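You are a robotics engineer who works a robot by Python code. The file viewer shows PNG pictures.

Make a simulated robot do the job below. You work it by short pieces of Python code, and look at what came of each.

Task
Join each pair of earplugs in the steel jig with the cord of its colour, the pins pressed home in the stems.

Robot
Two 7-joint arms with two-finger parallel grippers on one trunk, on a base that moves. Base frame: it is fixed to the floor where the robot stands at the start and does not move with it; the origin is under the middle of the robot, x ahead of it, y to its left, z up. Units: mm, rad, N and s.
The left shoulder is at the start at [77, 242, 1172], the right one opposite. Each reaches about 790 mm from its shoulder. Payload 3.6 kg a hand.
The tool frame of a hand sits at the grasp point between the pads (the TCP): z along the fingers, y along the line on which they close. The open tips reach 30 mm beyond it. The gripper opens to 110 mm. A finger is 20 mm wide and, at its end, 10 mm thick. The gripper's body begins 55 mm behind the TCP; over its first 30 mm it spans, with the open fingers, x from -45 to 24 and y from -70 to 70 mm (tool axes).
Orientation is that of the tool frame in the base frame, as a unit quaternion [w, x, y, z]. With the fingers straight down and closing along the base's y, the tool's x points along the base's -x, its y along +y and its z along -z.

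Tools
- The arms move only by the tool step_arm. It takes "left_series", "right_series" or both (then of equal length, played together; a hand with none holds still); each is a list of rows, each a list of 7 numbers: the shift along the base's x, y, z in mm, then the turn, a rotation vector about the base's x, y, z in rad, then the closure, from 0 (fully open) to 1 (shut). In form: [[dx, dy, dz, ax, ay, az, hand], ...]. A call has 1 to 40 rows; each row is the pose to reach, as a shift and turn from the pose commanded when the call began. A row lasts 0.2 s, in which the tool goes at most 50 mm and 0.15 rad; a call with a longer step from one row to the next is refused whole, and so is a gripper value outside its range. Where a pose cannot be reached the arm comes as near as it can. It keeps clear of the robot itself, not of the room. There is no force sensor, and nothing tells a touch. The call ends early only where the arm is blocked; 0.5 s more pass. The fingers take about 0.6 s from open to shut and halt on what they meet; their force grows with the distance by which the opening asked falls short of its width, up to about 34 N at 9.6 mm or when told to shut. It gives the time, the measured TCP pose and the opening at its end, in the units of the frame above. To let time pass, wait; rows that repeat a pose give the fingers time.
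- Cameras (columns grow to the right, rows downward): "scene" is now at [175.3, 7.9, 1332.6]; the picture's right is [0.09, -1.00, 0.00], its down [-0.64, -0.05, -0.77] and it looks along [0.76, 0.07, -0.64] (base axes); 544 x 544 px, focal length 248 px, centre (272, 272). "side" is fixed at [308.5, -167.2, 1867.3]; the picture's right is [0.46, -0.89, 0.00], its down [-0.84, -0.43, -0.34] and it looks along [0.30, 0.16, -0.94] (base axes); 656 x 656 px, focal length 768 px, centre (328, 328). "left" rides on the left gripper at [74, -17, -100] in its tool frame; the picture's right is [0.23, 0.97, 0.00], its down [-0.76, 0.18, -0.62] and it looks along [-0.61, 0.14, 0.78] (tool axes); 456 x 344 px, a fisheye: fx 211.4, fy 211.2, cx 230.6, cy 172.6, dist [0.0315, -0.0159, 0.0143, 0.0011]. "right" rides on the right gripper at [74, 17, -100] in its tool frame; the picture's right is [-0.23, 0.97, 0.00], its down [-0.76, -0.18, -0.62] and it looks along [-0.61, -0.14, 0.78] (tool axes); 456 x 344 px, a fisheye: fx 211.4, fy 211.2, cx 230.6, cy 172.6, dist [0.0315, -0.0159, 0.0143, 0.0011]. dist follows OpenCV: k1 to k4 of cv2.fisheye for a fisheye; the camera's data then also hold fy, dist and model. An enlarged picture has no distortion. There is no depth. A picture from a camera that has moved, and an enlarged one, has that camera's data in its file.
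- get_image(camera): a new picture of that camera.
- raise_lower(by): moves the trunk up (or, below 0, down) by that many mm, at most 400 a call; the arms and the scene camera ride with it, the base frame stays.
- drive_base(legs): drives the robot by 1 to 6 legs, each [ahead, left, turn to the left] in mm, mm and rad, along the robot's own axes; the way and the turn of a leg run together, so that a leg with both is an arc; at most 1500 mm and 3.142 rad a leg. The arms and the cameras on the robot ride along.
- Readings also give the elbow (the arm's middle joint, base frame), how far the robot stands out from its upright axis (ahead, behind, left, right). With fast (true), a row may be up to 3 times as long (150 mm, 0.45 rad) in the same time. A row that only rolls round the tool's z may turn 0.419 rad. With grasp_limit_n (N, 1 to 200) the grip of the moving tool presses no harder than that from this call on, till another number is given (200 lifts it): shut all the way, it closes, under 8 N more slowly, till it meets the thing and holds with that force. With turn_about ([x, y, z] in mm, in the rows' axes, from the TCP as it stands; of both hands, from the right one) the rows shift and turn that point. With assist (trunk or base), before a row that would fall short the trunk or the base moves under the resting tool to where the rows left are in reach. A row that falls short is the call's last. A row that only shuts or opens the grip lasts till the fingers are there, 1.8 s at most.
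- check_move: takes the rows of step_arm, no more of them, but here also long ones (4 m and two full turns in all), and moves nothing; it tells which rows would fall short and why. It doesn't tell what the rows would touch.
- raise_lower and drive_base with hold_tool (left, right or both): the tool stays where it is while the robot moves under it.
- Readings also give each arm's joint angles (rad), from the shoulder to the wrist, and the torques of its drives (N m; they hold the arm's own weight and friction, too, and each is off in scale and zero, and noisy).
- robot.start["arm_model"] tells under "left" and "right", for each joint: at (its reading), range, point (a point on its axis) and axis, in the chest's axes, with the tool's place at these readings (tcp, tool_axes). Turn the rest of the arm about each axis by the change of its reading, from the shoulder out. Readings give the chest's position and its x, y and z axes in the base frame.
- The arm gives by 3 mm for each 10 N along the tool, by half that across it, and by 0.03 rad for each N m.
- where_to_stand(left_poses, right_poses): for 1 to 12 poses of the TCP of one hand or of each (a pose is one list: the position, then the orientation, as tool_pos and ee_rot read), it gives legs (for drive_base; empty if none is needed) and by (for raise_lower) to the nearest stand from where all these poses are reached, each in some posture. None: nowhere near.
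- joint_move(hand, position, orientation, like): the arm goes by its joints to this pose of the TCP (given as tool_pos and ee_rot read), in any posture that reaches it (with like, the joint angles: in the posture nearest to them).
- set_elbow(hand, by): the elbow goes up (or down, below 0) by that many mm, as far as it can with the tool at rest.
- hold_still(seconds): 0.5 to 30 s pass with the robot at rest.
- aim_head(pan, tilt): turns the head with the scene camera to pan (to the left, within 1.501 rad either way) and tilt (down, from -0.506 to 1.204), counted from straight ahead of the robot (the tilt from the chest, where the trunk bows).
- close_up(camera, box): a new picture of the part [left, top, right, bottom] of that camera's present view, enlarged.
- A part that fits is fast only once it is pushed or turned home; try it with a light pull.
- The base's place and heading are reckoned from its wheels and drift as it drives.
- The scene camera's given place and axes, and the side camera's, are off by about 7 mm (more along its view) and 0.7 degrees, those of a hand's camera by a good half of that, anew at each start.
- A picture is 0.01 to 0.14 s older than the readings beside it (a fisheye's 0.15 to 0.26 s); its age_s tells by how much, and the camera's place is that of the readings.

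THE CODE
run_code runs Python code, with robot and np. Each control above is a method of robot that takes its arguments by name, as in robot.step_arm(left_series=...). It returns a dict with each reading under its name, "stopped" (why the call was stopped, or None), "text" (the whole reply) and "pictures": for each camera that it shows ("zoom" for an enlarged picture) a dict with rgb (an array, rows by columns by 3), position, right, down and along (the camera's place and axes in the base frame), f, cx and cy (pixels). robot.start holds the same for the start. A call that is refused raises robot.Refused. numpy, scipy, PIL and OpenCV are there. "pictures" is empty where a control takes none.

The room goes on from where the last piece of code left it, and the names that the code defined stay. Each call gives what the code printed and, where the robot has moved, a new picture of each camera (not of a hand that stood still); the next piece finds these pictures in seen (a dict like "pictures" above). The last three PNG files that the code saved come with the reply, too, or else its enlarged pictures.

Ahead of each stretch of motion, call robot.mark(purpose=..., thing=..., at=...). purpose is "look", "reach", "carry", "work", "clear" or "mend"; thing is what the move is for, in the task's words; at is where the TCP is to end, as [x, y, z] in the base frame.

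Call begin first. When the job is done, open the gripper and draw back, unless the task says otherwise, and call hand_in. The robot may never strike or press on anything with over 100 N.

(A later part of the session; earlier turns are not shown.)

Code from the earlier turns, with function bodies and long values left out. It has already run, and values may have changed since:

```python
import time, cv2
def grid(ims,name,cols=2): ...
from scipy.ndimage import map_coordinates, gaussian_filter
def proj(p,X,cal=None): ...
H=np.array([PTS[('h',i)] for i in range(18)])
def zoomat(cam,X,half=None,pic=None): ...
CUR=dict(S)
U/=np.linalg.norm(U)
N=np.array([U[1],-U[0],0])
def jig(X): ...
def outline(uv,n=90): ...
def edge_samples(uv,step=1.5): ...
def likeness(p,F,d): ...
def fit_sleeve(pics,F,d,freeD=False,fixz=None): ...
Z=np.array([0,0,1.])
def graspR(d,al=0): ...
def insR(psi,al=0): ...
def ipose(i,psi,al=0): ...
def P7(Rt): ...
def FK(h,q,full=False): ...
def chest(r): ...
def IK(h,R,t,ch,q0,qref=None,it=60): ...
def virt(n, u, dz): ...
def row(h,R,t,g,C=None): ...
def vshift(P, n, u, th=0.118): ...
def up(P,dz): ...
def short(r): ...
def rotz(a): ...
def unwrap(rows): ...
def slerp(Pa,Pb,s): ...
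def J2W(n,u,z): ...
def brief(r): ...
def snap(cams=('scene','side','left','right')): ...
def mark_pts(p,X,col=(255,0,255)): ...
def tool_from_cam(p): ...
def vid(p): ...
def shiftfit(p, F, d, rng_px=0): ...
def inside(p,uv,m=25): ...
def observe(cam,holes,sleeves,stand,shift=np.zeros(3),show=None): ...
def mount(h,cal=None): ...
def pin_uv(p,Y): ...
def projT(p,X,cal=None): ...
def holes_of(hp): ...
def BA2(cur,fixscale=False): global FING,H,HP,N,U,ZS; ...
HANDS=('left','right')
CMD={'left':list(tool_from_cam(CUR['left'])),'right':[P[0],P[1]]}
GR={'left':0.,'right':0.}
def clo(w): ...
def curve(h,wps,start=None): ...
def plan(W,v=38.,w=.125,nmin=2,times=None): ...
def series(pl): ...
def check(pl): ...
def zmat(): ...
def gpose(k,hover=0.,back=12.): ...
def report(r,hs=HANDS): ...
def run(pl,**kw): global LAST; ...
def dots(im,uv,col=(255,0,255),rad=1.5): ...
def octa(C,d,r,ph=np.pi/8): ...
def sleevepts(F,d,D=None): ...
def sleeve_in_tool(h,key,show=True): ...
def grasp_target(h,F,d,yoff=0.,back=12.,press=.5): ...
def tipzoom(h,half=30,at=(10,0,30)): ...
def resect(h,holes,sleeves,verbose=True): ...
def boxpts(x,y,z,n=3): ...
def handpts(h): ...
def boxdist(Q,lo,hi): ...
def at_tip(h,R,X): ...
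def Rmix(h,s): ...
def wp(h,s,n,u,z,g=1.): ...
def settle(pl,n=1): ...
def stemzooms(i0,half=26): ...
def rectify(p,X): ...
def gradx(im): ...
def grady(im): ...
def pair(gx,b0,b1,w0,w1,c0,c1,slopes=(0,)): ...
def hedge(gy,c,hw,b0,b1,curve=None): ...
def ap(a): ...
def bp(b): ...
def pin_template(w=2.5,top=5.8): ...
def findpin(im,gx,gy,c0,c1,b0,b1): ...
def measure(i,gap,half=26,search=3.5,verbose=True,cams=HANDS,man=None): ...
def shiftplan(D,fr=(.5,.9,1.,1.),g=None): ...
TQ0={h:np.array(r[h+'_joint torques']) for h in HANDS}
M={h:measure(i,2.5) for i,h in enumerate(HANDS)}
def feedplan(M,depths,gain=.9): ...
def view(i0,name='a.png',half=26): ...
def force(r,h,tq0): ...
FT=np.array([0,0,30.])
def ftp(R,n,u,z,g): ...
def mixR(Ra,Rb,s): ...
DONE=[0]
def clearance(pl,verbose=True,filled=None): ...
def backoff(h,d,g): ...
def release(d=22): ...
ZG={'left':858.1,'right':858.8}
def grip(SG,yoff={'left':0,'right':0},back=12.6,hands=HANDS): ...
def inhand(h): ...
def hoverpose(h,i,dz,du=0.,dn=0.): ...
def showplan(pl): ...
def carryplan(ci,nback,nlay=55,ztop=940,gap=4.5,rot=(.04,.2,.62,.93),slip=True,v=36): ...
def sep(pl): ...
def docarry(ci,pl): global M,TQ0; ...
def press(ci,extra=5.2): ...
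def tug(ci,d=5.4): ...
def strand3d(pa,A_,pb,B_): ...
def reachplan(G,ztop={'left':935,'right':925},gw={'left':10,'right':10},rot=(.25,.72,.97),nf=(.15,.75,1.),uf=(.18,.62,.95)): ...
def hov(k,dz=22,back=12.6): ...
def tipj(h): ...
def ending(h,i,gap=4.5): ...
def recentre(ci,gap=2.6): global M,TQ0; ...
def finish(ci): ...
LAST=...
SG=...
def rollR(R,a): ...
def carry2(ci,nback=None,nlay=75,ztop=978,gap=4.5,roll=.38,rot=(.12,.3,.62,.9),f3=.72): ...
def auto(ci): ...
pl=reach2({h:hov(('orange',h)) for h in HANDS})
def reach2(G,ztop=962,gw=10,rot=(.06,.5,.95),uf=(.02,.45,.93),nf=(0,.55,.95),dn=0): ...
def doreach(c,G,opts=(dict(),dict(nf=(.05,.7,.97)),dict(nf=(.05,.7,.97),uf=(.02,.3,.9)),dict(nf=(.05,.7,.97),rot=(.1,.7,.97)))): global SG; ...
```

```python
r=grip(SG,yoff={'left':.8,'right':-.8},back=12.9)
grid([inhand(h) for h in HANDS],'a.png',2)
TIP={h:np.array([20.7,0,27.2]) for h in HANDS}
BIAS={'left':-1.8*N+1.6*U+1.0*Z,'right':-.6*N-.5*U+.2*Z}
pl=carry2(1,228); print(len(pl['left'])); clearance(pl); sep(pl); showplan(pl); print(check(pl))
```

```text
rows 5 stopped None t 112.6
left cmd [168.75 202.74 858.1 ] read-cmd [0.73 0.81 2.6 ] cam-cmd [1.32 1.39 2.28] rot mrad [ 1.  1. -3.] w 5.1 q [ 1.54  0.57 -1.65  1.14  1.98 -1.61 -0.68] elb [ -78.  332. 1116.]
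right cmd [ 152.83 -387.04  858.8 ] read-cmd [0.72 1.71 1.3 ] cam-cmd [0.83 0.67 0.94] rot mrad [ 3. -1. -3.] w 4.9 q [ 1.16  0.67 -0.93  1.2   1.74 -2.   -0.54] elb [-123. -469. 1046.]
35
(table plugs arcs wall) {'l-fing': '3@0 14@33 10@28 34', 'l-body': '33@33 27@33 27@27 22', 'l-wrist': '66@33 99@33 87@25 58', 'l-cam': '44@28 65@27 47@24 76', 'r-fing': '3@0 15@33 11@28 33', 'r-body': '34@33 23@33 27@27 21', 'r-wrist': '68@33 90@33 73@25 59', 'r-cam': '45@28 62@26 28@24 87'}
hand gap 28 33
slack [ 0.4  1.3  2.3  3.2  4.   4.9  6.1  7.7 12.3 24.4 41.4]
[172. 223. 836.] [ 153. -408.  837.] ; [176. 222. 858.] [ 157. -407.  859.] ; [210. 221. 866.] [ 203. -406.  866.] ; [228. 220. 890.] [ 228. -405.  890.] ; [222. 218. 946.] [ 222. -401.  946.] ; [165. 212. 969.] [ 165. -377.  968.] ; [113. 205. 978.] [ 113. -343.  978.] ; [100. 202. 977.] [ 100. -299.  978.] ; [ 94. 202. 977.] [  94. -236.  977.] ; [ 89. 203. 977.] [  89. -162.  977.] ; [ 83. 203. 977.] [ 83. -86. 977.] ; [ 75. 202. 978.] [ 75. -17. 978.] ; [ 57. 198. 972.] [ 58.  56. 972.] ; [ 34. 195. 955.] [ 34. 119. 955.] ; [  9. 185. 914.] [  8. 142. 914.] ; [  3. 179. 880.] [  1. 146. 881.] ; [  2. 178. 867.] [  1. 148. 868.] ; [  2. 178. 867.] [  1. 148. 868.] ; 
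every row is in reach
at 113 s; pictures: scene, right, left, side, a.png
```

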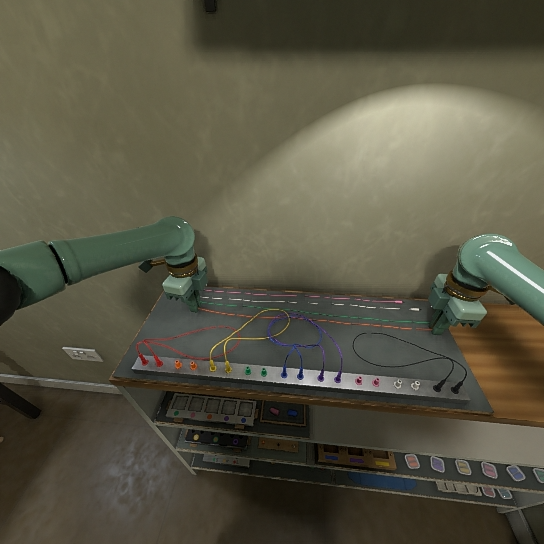

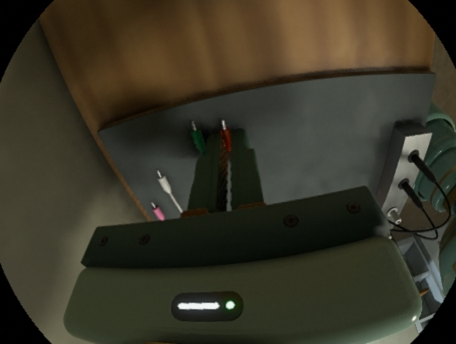

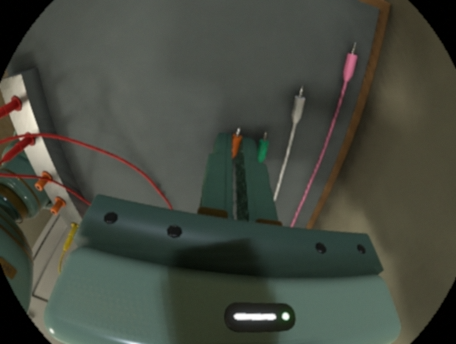

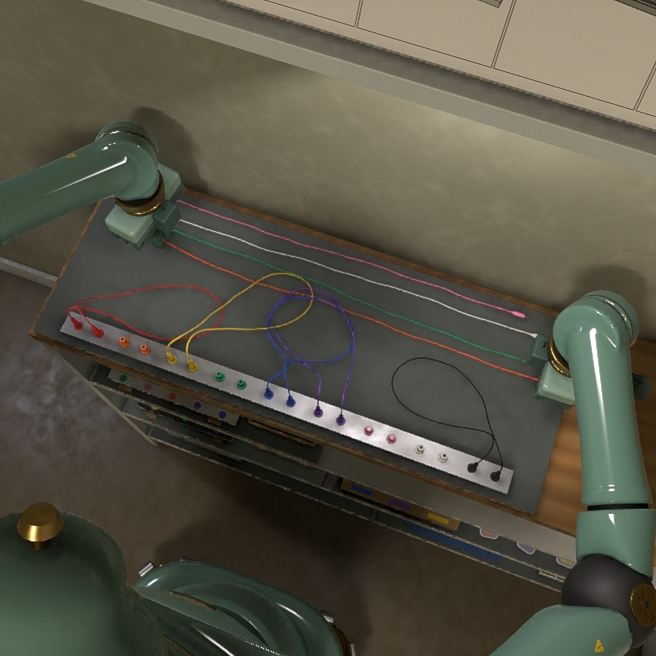

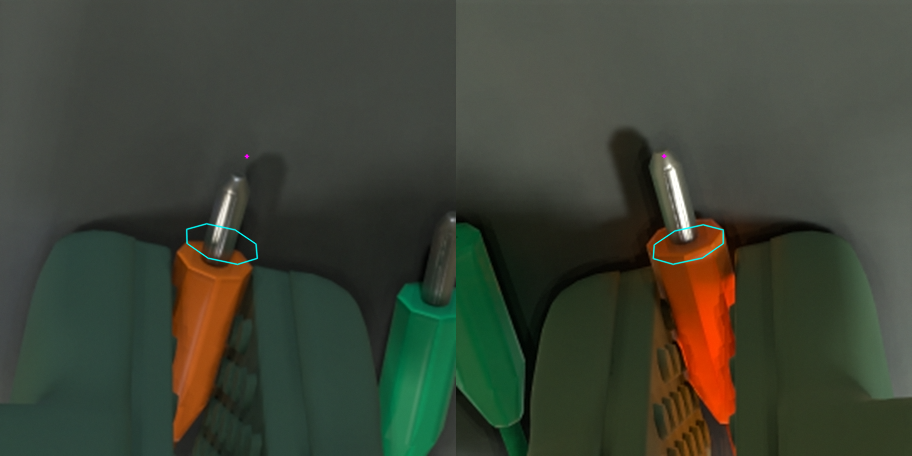

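```python
TIP['left']=np.array([19.1,0,27.2]); TIP['right']=np.array([21.,0,27.2])
pl=carry2(1,228,nlay=85); docarry(1,pl)
```

```text
(table plugs arcs wall) {'l-fing': '2@0 12@34 12@29 34', 'l-body': '31@34 27@34 25@28 21', 'l-wrist': '66@34 99@33 84@26 58', 'l-cam': '45@29 64@27 43@25 76', 'r-fing': '3@0 15@34 13@29 33', 'r-body': '34@34 23@34 26@28 21', 'r-wrist': '68@34 91@34 71@26 59', 'r-cam': '46@29 61@27 19@24 87'}
hand gap 28 34
slack [ 0.3  1.3  2.2  3.1  3.9  4.8  5.9  7.4 10.6 20.9 36.5]
every row is in reach
rows 36 stopped None t 120.4
left cmd [-20.34 193.39 885.85] read-cmd [0.14 0.69 0.95] cam-cmd [-0.32 -0.58  0.15] rot mrad [3. 0. 3.] w 5.1 q [-0.35  0.74 -0.08  2.08 -0.49  0.31  0.9 ] elb [-442.  396.  954.]
right cmd [-21.54 131.88 888.55] read-cmd [-0.34 -1.36  0.55] cam-cmd [ 0.18 -0.67 -0.39] rot mrad [3. 1. 3.] w 4.9 q [ 0.28 -0.09 -1.11  1.61 -1.04 -0.62  1.4 ] elb [-301. -242.  869.]
  2 left stem c 1.30 w 7.33 top -1.71 | pin c 1.35 tip 2.45 slope 0.00 score 2.60
  2 right stem c 1.00 w 7.45 top -1.16 | pin c 2.22 tip 3.30 slope 0.00 score 2.11
hole 2 pin minus hole: N 1.18 U -0.62 z 4.88 [4.95 4.82] lean N 0.00 U -0.00
  3 left stem c 1.06 w 7.33 top -1.78 | pin c 1.86 tip 2.65 slope 0.00 score 2.77
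  3 right stem c 0.90 w 7.25 top -1.26 | pin c 0.47 tip 3.15 slope 0.00 score 2.04
hole 3 pin minus hole: N -1.15 U -0.12 z 4.24 [4.3  4.19] lean N -0.00 U -0.00
at 120 s; pictures: scene, right, left, side, a.png, b.png
```

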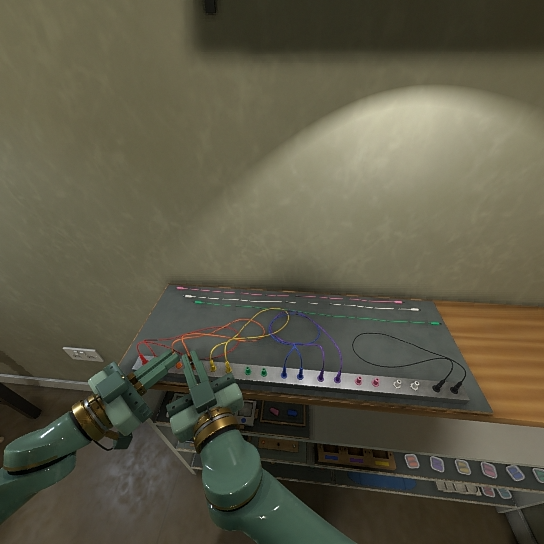

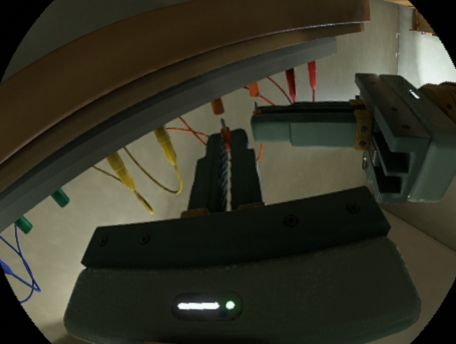

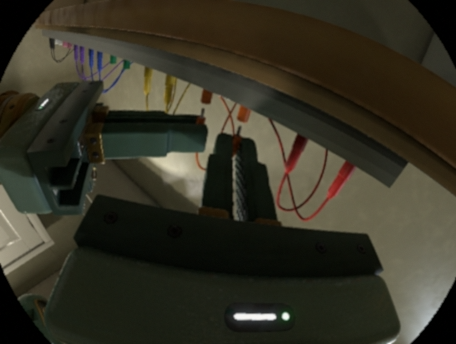

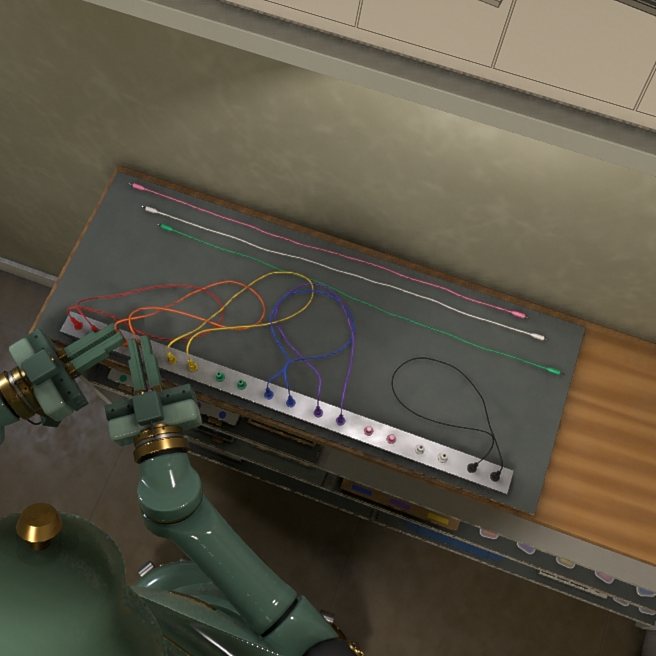

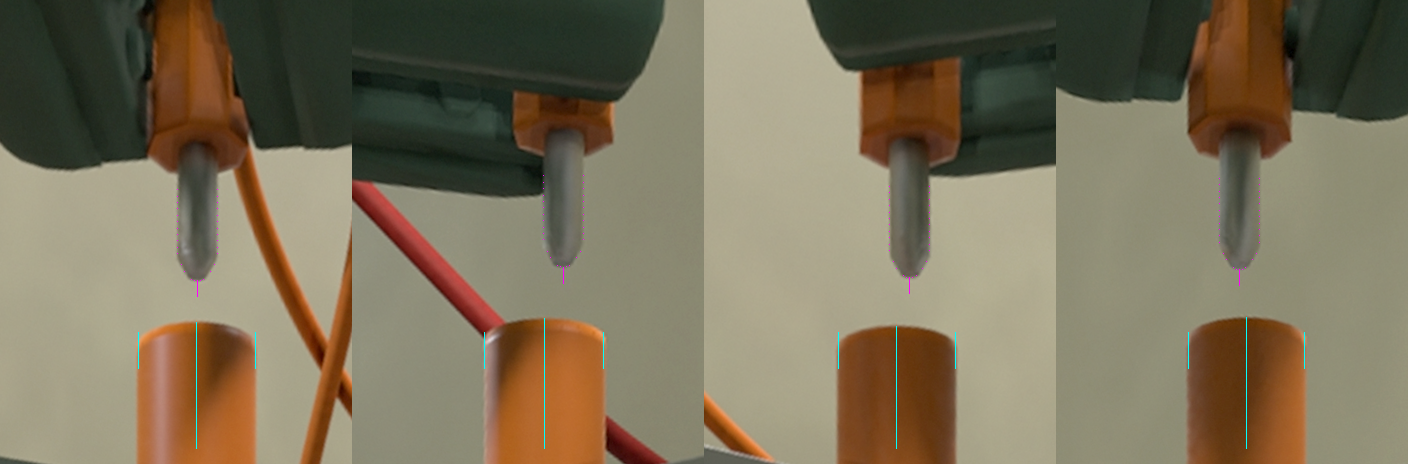

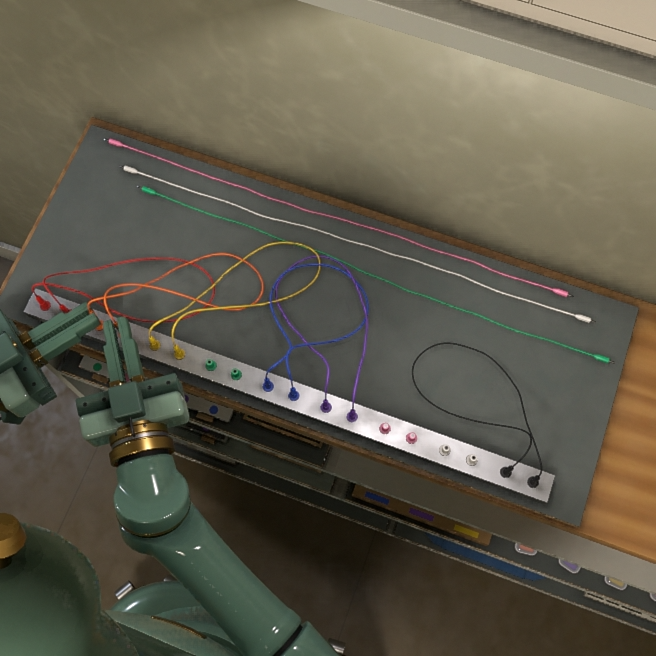

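```python
def finish(ci):
    a=press(ci,6.)
    F=[force(LAST,h,TQ0[h])[2] for h in HANDS]
    if max(F)<16:
        b=tug(ci,6.6); grid([x[150:] for x in a+b],'a.png',4); DONE.append(ci)
finish(1)
```

```text
rows 9 stopped None t 122.3
left cmd [-21.52 194.01 866.87] read-cmd [-0.09  0.04  6.13] cam-cmd [0.71 0.55 6.22] rot mrad [ -4. -14.   3.] w 5.1 q [-0.33  0.69 -0.09  2.02 -0.51  0.38  0.84] elb [-444.  386.  944.]
right cmd [-20.38 132.   870.21] read-cmd [ 0.4  -0.8   5.59] cam-cmd [ 0.25 -0.04  5.49] rot mrad [ 14. -12.   1.] w 4.9 q [ 0.3  -0.09 -1.13  1.54 -1.17 -0.61  1.53] elb [-296. -239.  868.]
force on hand {'left': array([-0.4,  4.2, 12. ]), 'right': array([ 2.4,  2. , 10. ])}
rows 3 stopped None t 123.1
left cmd [-21.52 194.01 873.47] read-cmd [-0.29  0.06  0.43] cam-cmd [ 1.29  0.27 -0.06] rot mrad [4. 6. 4.] w 5.1 q [-0.34  0.72 -0.1   2.04 -0.5   0.34  0.87] elb [-444.  389.  951.]
right cmd [-20.38 132.   876.81] read-cmd [ 0.55 -0.41 -1.51] cam-cmd [ 0.83 -1.2  -0.91] rot mrad [1. 2. 2.] w 4.9 q [ 0.29 -0.09 -1.12  1.56 -1.1  -0.61  1.47] elb [-300. -244.  869.]
force on hand [array([ 3.2, -5.3, -5. ]), array([ 1.1,  1.7, -2.3])]
at 123 s; pictures: scene, right, left, side, a.png
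```

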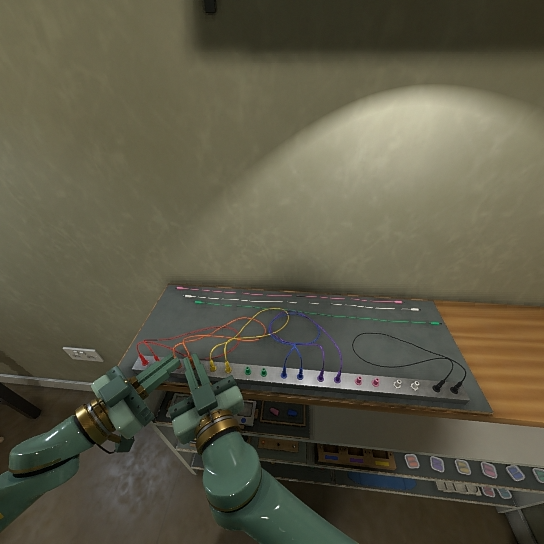

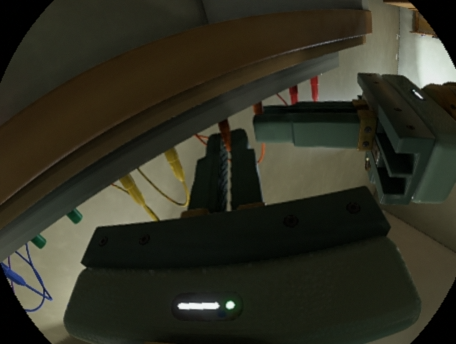

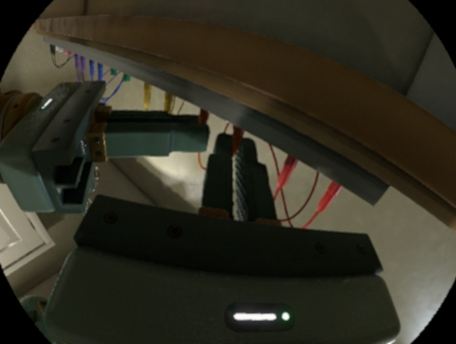

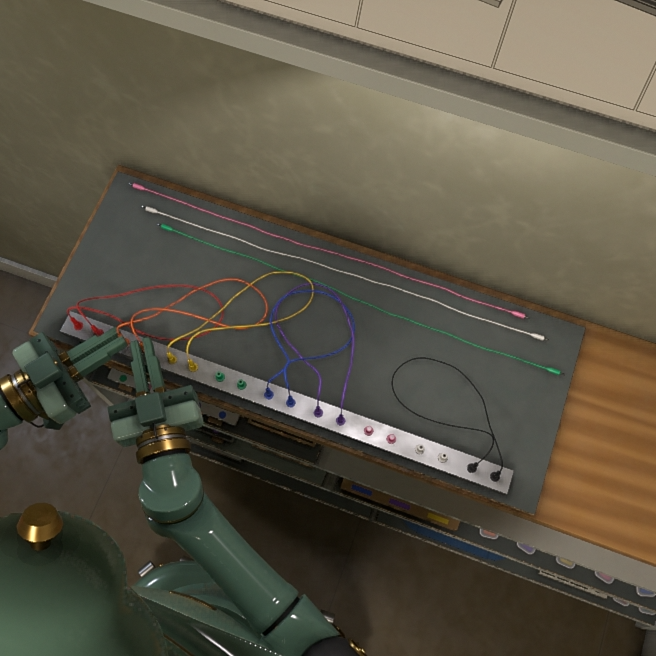

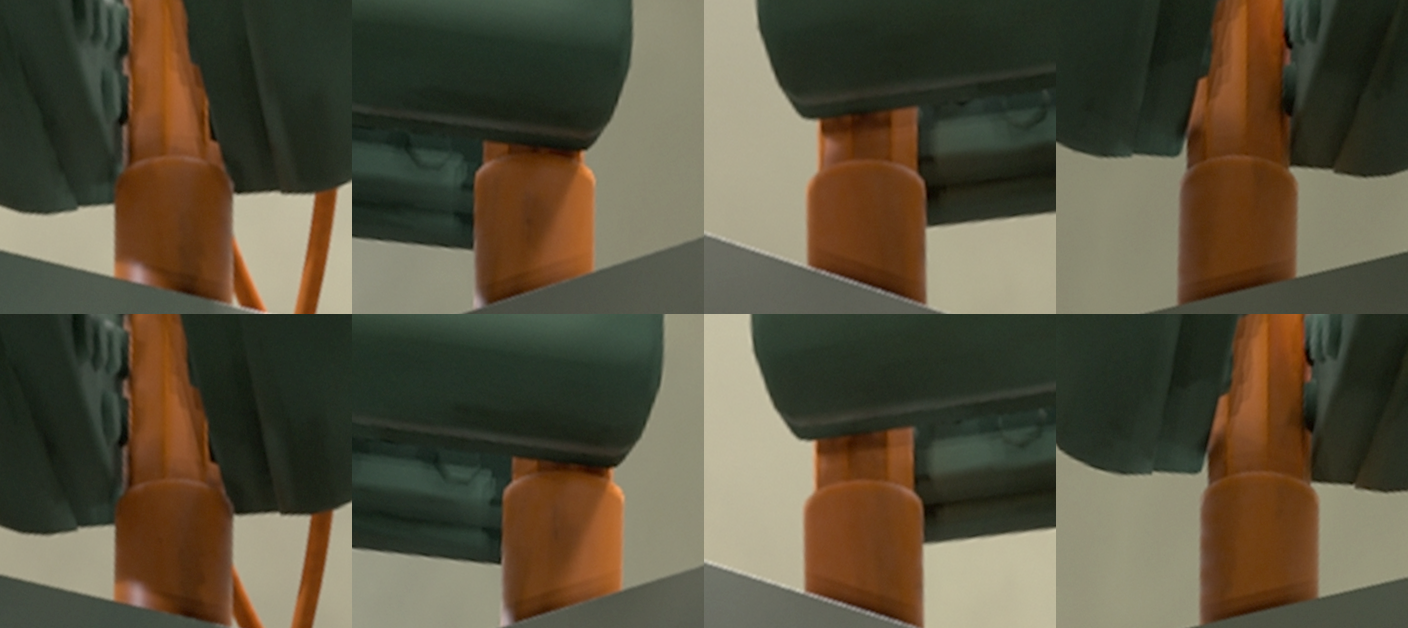

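```python
r=release()
BIAS={'left':0.*N+.5*U+1.0*Z,'right':.2*N-.2*U+.0*Z}
doreach('green',{h:hov(('green',h),22,13.) for h in HANDS})
```

```text
rows 3 stopped None t 124.4
left cmd [-39.42 206.79 873.47] read-cmd [0.94 1.06 0.13] cam-cmd [1.83 0.54 0.79] rot mrad [ 6. -2.  3.] w 10.1 q [-0.42  0.71 -0.02  2.05 -0.5   0.41  0.83] elb [-459.  393.  960.]
right cmd [-38.29 119.22 876.81] read-cmd [-0.    0.38  0.39] cam-cmd [0.95 0.22 0.27] rot mrad [-0.  3.  4.] w 9.7 q [ 0.24 -0.04 -1.13  1.64 -1.09 -0.63  1.44] elb [-314. -254.  864.]
{} every row is in reach
(table plugs arcs wall) {'l-fing': '21@19 15@0 7@1 71', 'l-body': '37@0 51@0 44@4 24', 'l-wrist': '84@0 122@0 94@6 37', 'l-cam': '70@0 90@5 52@7 81', 'r-fing': '22@19 18@0 3@1 89', 'r-body': '39@0 40@0 33@4 43', 'r-wrist': '85@0 107@0 78@6 55', 'r-cam': '69@0 79@6 35@7 104'}
hand gap 56 0
rows 21 stopped None t 129.7
left cmd [189.43 198.6  881.31] read-cmd [ 0.46 -0.41  1.69] cam-cmd [ 1.42 -1.89  1.97] rot mrad [ 2.  2. -4.] w 10.1 q [ 1.44  0.49 -1.33  1.02 -2.42  1.84  1.45] elb [ -76.  313. 1097.]
right cmd [ 171.07 -390.38  882.31] read-cmd [ 0.92 -1.6  -1.01] cam-cmd [ 1.87 -1.28 -1.7 ] rot mrad [ 3. -1. -5.] w 9.7 q [ 1.28  0.66 -1.03  1.1   1.8  -1.98 -0.54] elb [-110. -465. 1070.]
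('green', 'left') map [189.89 212.09 833.31] seen [191.08 211.11 833.31] in tool [14.27 -0.23 50.  ] [ 1. -0.  0.] 0.8
('green', 'right') map [ 170.88 -403.57  833.31] seen [ 174.83 -405.57  833.31] in tool [13.96 -2.33 47.26] [ 1.   -0.04 -0.  ] 0.78
at 130 s; pictures: scene, right, left, side, a.png
```

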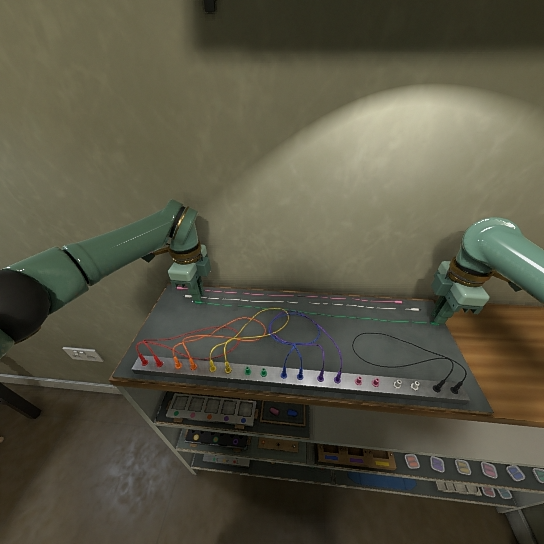

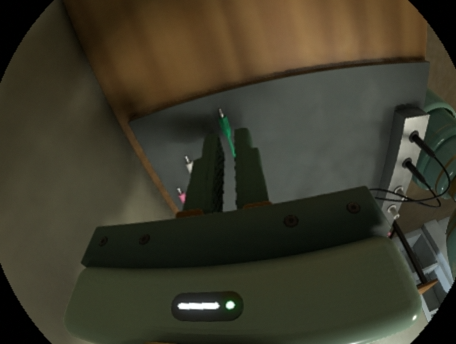

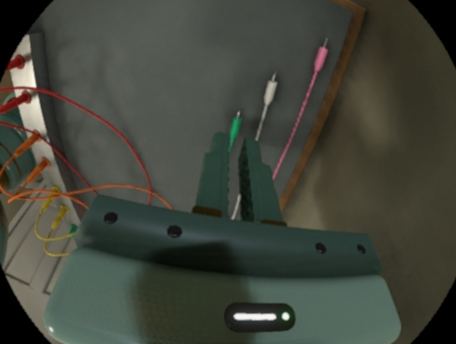

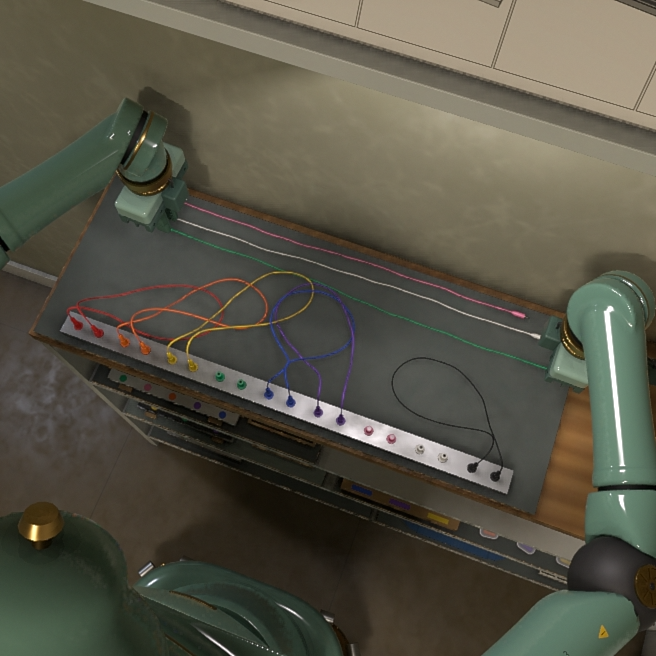

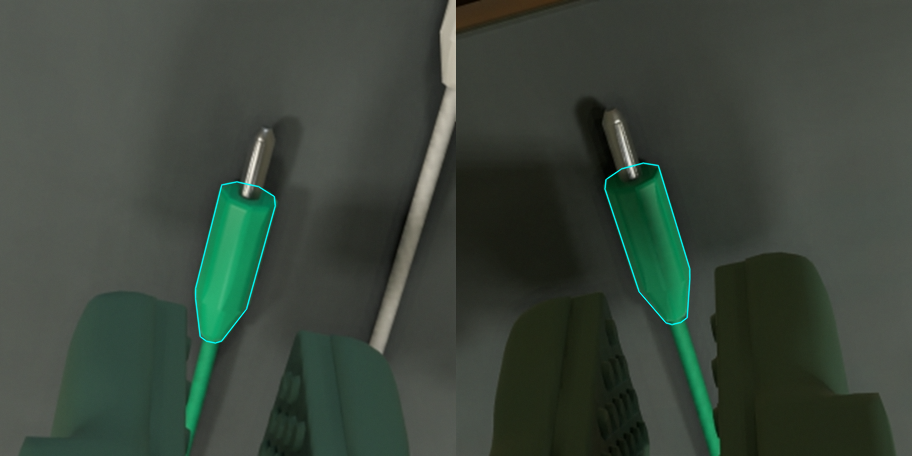

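```python
def grip(SG,yoff={'left':0,'right':0},back={'left':13.4,'right':13.},hands=HANDS):
    pl={}
    for h in hands:
        R,t=grasp_target(h,SG[h][0],SG[h][1],yoff[h],back[h]); t[2]=ZG[h]; dz=CMD[h][1][2]-t[2]
        pl[h]=[(R,t+Z*dz*f,GR[h]) for f in(.72,.36,.1,0)]+[(R,t,1.)]
    return run(pl,grasp_limit_n=30)
r=grip(SG,yoff={'left':.4,'right':0},back={'left':13.3,'right':13.4})
grid([inhand(h) for h in HANDS],'a.png',2)
TIP={h:np.array([21.,0,27.2]) for h in HANDS}
BIAS={'left':-1.*N+1.2*U+1.0*Z,'right':-1.2*N-.7*U+.1*Z}
pl=carry2(3,230,nlay=85); print(len(pl['left'])); clearance(pl); sep(pl); print(check(pl))
def wristN(h,r=None):
    r=r or LAST; Rc,tc=chest(r); R,T,ax,pt=FK(h,r[h+'_joint angles'],True); return jig(pt[3:]@Rc.T+tc).round(), (ax[4:]@Rc.T@np.array([N,U,Z]).T).round(2)
print(wristN('left'),wristN('right'))
```

```text
rows 5 stopped None t 131.7
left cmd [188.85 199.64 858.1 ] read-cmd [-0.39  0.93  1.8 ] cam-cmd [-0.47  0.2   2.26] rot mrad [ 1. -0.  1.] w 5.0 q [ 1.4   0.48 -1.32  0.99 -2.42  1.79  1.46] elb [ -77.  308. 1083.]
right cmd [ 172.87 -390.96  858.8 ] read-cmd [ 0.5  -1.28  0.8 ] cam-cmd [ 1.55 -1.31  1.63] rot mrad [ 1.  2. -4.] w 5.1 q [ 1.25  0.63 -1.03  1.05  1.74 -1.92 -0.64] elb [-109. -454. 1061.]
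32
(table plugs arcs wall) {'l-fing': '3@0 14@30 12@25 31', 'l-body': '33@30 23@29 18@24 19', 'l-wrist': '67@30 90@30 70@23 38', 'l-cam': '46@25 61@23 20@21 82', 'r-fing': '3@0 15@30 12@25 31', 'r-body': '34@30 22@30 18@24 19', 'r-wrist': '68@30 90@30 71@23 54', 'r-cam': '46@25 61@23 33@21 86'}
hand gap 28 30
slack [ 0.4  1.3  2.3  3.2  4.   4.9  6.   7.5 11.6 23.  39.6]
every row is in reach
(array([[ -77.,  309., 1083.],
       [  17.,  292., 1067.],
       [ 190.,  201., 1050.],
       [ 190.,  201.,  995.]]), array([[-0.88,  0.46,  0.09],
       [-0.07,  0.86,  0.5 ],
       [ 0.  ,  0.  ,  1.  ]])) (array([[-107., -456., 1061.],
       [ -11., -453., 1049.],
       [ 175., -391., 1050.],
       [ 175., -391.,  995.]]), array([[ 0.95,  0.31,  0.01],
       [ 0.7 , -0.51, -0.5 ],
       [ 0.  ,  0.  , -1.  ]]))
at 132 s; pictures: scene, right, left, side, a.png
```

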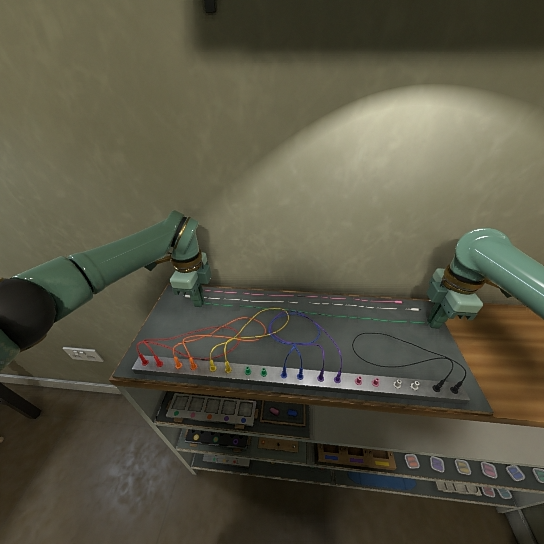

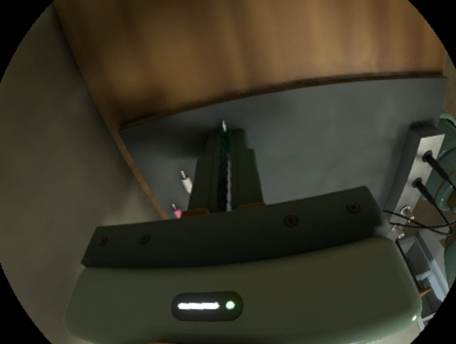

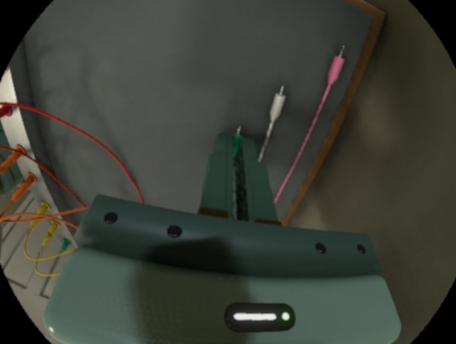

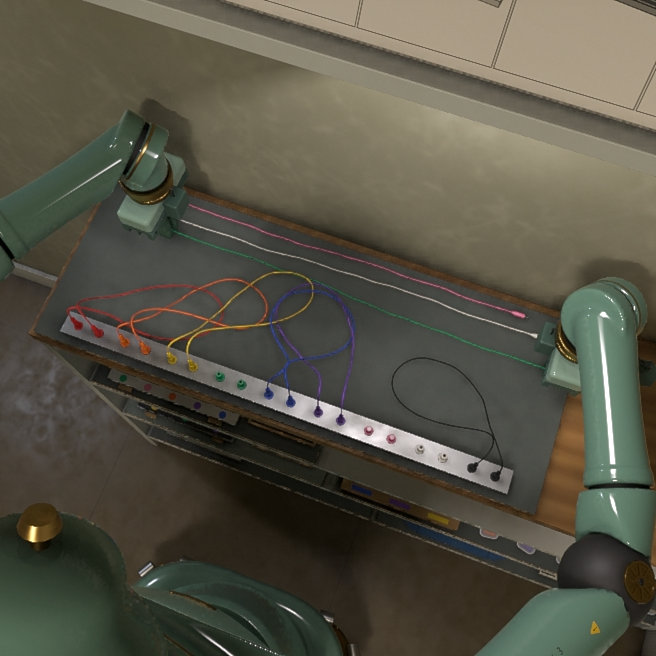

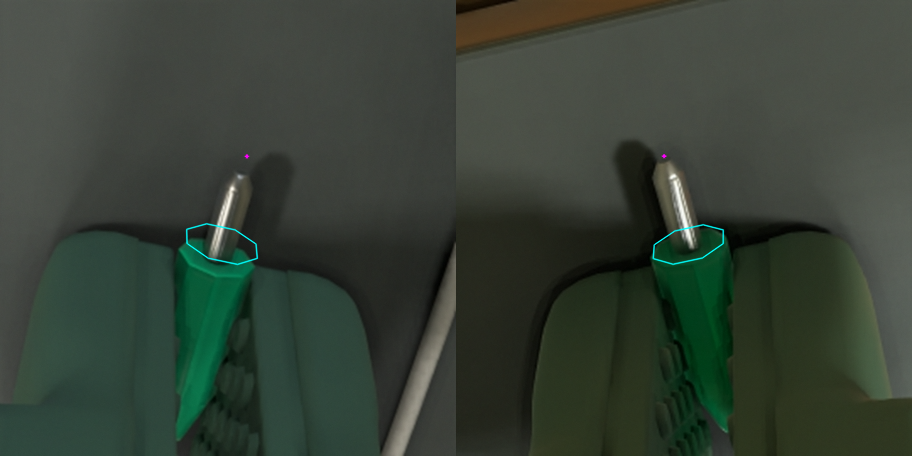

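```python
TIP['left']=np.array([19.3,0,27.2]); TIP['right']=np.array([20.3,0,27.2])
pl=carry2(3,228,nlay=85); docarry(3,pl)
```

```text
(table plugs arcs wall) {'l-fing': '3@0 13@30 12@25 33', 'l-body': '32@30 23@29 16@24 21', 'l-wrist': '66@30 89@30 70@23 38', 'l-cam': '45@25 60@23 20@21 82', 'r-fing': '3@0 14@30 12@25 33', 'r-body': '33@30 22@30 17@24 21', 'r-wrist': '67@30 90@30 70@23 54', 'r-cam': '46@25 61@23 33@21 88'}
hand gap 28 30
slack [ 0.4  1.3  2.3  3.2  4.   4.9  6.   7.5 11.6 23.  39.5]
every row is in reach
rows 32 stopped None t 138.3
left cmd [-21.14  49.78 886.05] read-cmd [1.12 1.36 1.45] cam-cmd [0.85 0.82 1.38] rot mrad [ 2.  1. -2.] w 5.0 q [-0.19  0.41 -0.39  2.15 -2.21  0.15  2.36] elb [-427.  303.  890.]
right cmd [-20.94 -11.93 887.95] read-cmd [ 1.08 -1.11  0.35] cam-cmd [ 0.19 -1.24  0.45] rot mrad [ 3.  6. -3.] w 5.1 q [-0.01  0.15 -0.75  1.99 -0.58 -0.28  0.7 ] elb [-384. -323.  859.]
  6 left stem c 0.46 w 7.37 top -0.91 | pin c -0.32 tip 3.85 slope -0.02 score 2.57
  6 right stem c 0.56 w 7.33 top 0.23 | pin c 0.77 tip 4.82 slope 0.00 score 2.17
hole 6 pin minus hole: N 0.88 U 0.44 z 5.15 [5.21 5.08] lean N 0.02 U 0.01
  7 left stem c 0.30 w 7.41 top -0.86 | pin c 0.35 tip 3.00 slope 0.00 score 2.69
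  7 right stem c 0.50 w 7.45 top 0.07 | pin c 1.16 tip 4.07 slope 0.00 score 2.50
hole 7 pin minus hole: N 0.53 U -0.47 z 4.30 [4.3  4.29] lean N -0.00 U -0.00
at 138 s; pictures: scene, right, left, side, a.png, b.png
```

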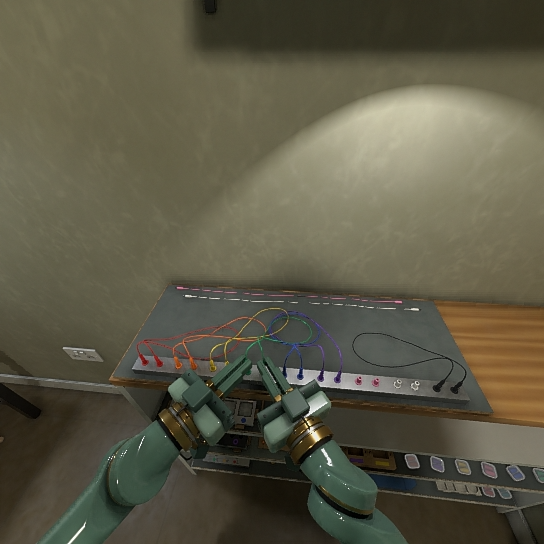

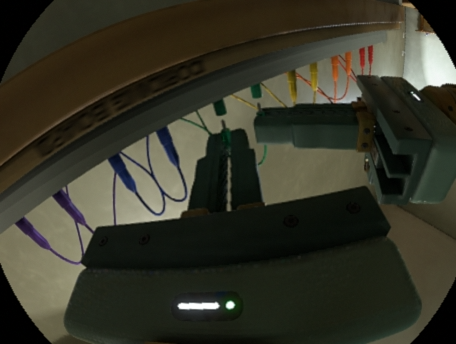

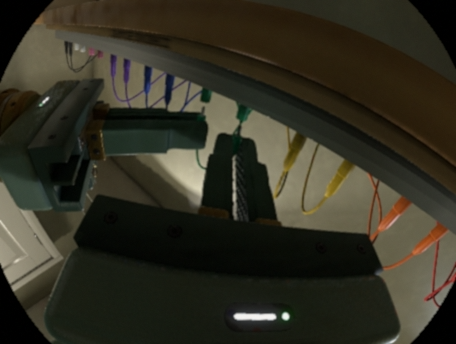

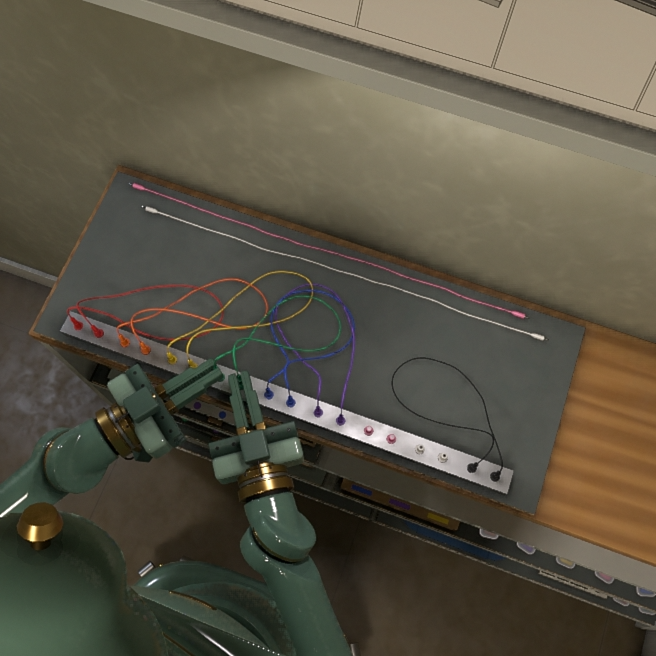

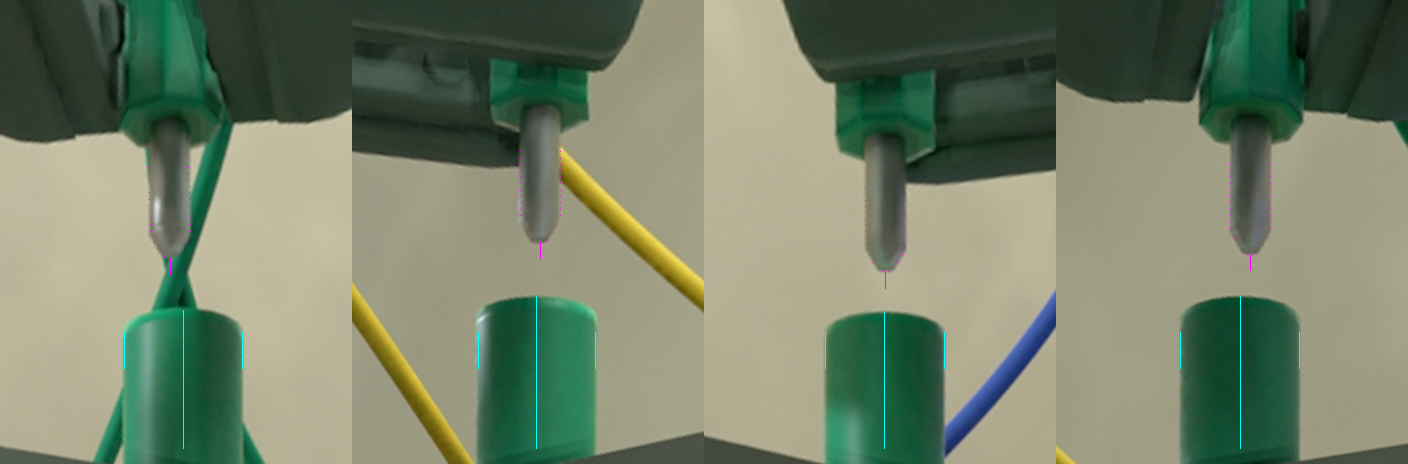

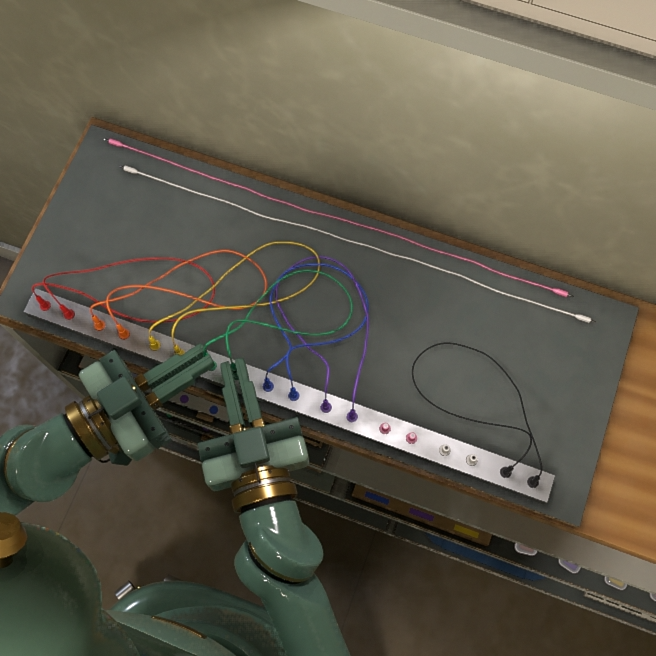

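```python
t=check(feedplan(M,[-2.2,-1.,1.,4.,7.,10.,13.1,14.1],gain=1.)); print(t)
if t.startswith('every'): finish(3)
```

```text
every row is in reach
rows 9 stopped None t 140.2
left cmd [-22.01  49.34 866.8 ] read-cmd [-0.39  0.37  7.6 ] cam-cmd [-0.57  0.83  5.36] rot mrad [ -3. -14.   1.] w 5.0 q [-0.15  0.48 -0.47  2.1  -2.12  0.    2.37] elb [-417.  323.  896.]
right cmd [-21.46 -11.46 869.56] read-cmd [ 0.37 -0.12  5.34] cam-cmd [ 0.9  -0.5   3.92] rot mrad [12. -7. -4.] w 5.1 q [-0.05  0.11 -0.71  1.94 -0.65 -0.18  0.68] elb [-394. -311.  865.]
force on hand {'left': array([-0. ,  1.8,  9.1]), 'right': array([ 1.6, -0.6, 10.5])}
rows 3 stopped None t 140.9
left cmd [-22.01  49.34 873.4 ] read-cmd [-0.19  0.34  1.5 ] cam-cmd [1.28 0.35 1.14] rot mrad [ 1.  0. -2.] w 5.0 q [-0.17  0.45 -0.44  2.11 -2.15  0.06  2.35] elb [-421.  311.  894.]
right cmd [-21.46 -11.46 876.16] read-cmd [ 0.71  0.14 -1.56] cam-cmd [ 1.83 -1.93 -1.57] rot mrad [-0.  8. -3.] w 5.1 q [-0.03  0.13 -0.73  1.96 -0.61 -0.23  0.69] elb [-391. -317.  861.]
force on hand [array([ 2.2, -0.2, -1. ]), array([ 0.4,  1.1, -2.6])]
at 141 s; pictures: scene, right, left, side, a.png
```

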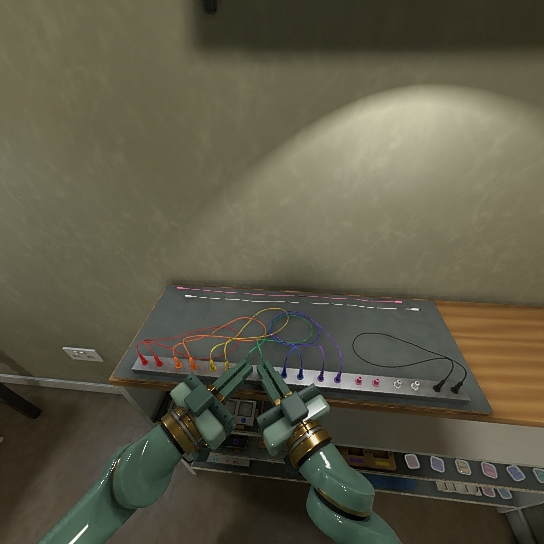

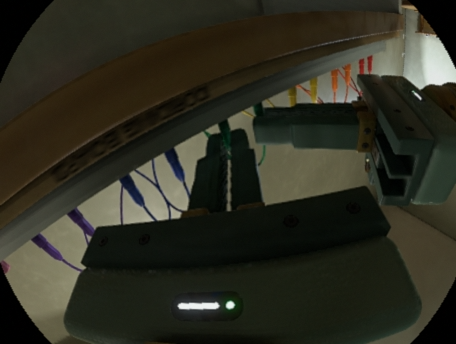

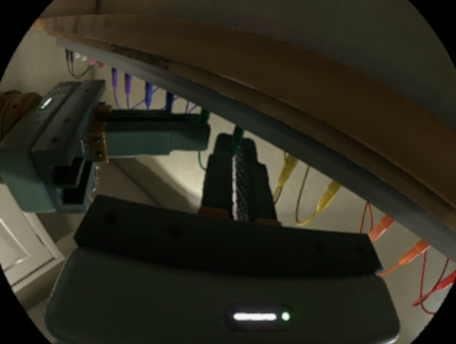

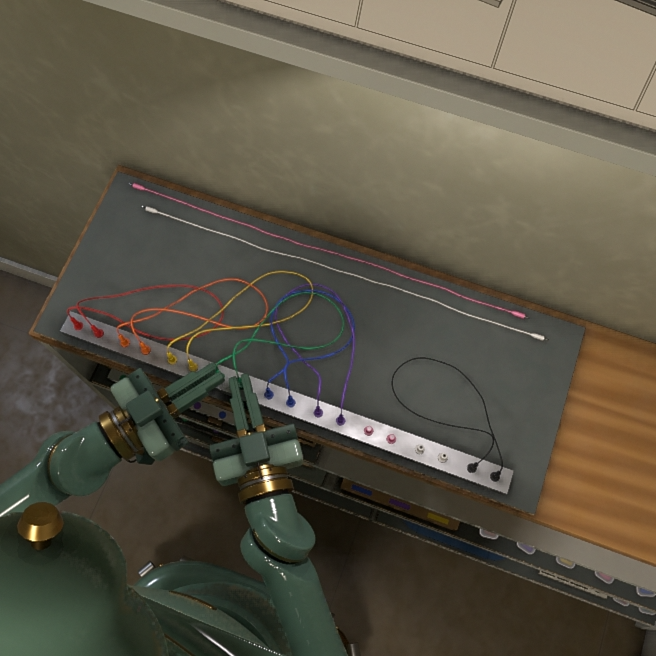

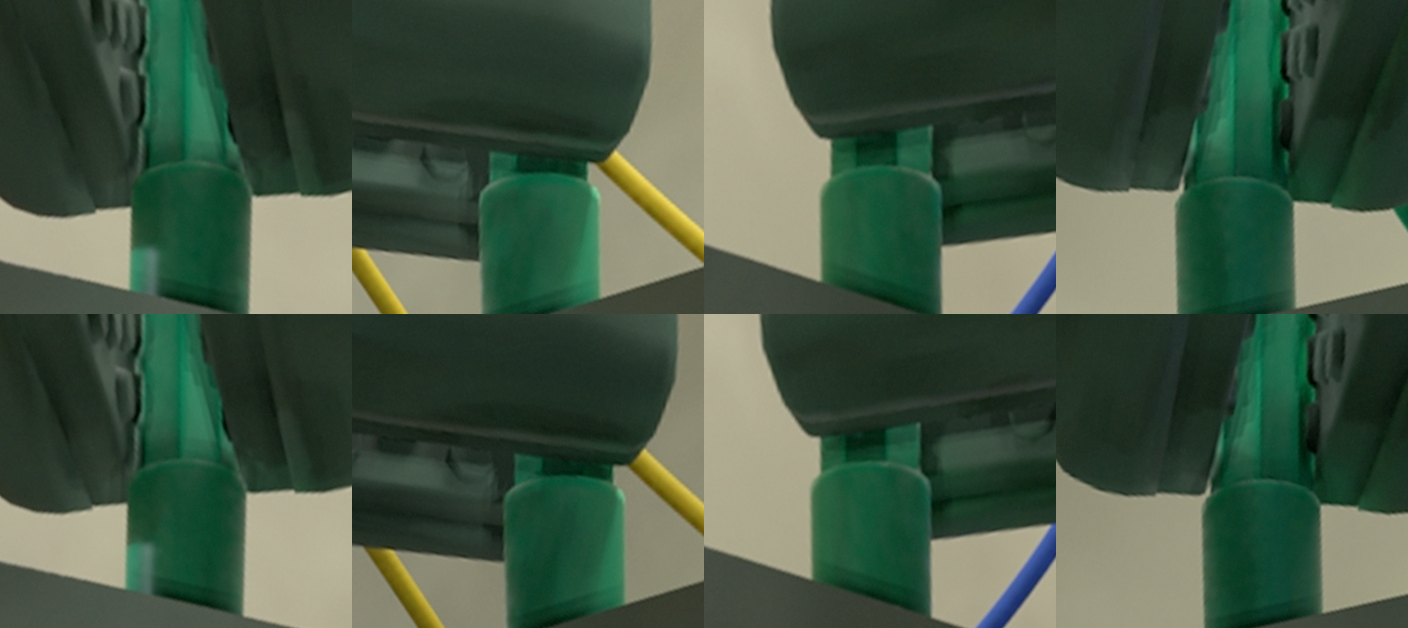

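```python
def ortho(p,n,uu,zz):
    G=N*(H[0]@N+n)+uu[None,:,None]*U+zz[:,None,None]*Z; uv=proj(p,G)
    return cv2.remap(p['rgb'].astype(np.float32).mean(2),(uv[...,0]-.5).astype(np.float32),(uv[...,1]-.5).astype(np.float32),cv2.INTER_LINEAR)
def hp(g): g=np.log(g+5); return gaussian_filter(g,2)-gaussian_filter(g,14)
for uc,zc in((230,960),(-50,960),(-350,960),(-350,1080),(230,1080)):
    X=J2W(275,uc,zc); pa=zoomat('scene',X,half=45); pb=zoomat('side',X,half=85)
    uu=np.arange(uc-60,uc+60,1.); zz=np.arange(zc-55,zc+55,1.); ns=np.arange(255,300,1.); cc=[]
    for n in ns:
        a=hp(ortho(pa,n,uu,zz))[12:-12,12:-12];b=hp(ortho(pb,n,uu,zz))[12:-12,12:-12]; cc.append(np.corrcoef(a.ravel(),b.ravel())[0,1])
    print(uc,zc,'wall N',ns[np.argmax(cc)],round(max(cc),2))
R,t=tool_from_cam(CUR['right'])
ims=[]
for c,hf in(('side',60),('scene',60)):
    p=zoomat(c,t+R@[0,0,-85],half=hf); im=p['rgb'].copy()
    for y,col in((55,(0,255,255)),(60,(255,0,255))):
        for s in(-1,1):
            Q=t+np.array([[-22,s*y,-55],[22,s*y,-55],[22,s*y,-105],[-22,s*y,-105]])@R.T
            cv2.polylines(im,[((proj(p,Q)-.5)*16).astype(np.int32)],True,col,1,cv2.LINE_AA,4)
    ims.append(im)
grid(ims,'a.png')
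```

```text
230 960 wall N 273.0 0.95
-50 960 wall N 271.0 0.95
-350 960 wall N 271.0 0.95
-350 1080 wall N 255.0 0.92
230 1080 wall N 272.0 0.92
at 141 s; pictures: a.png
```

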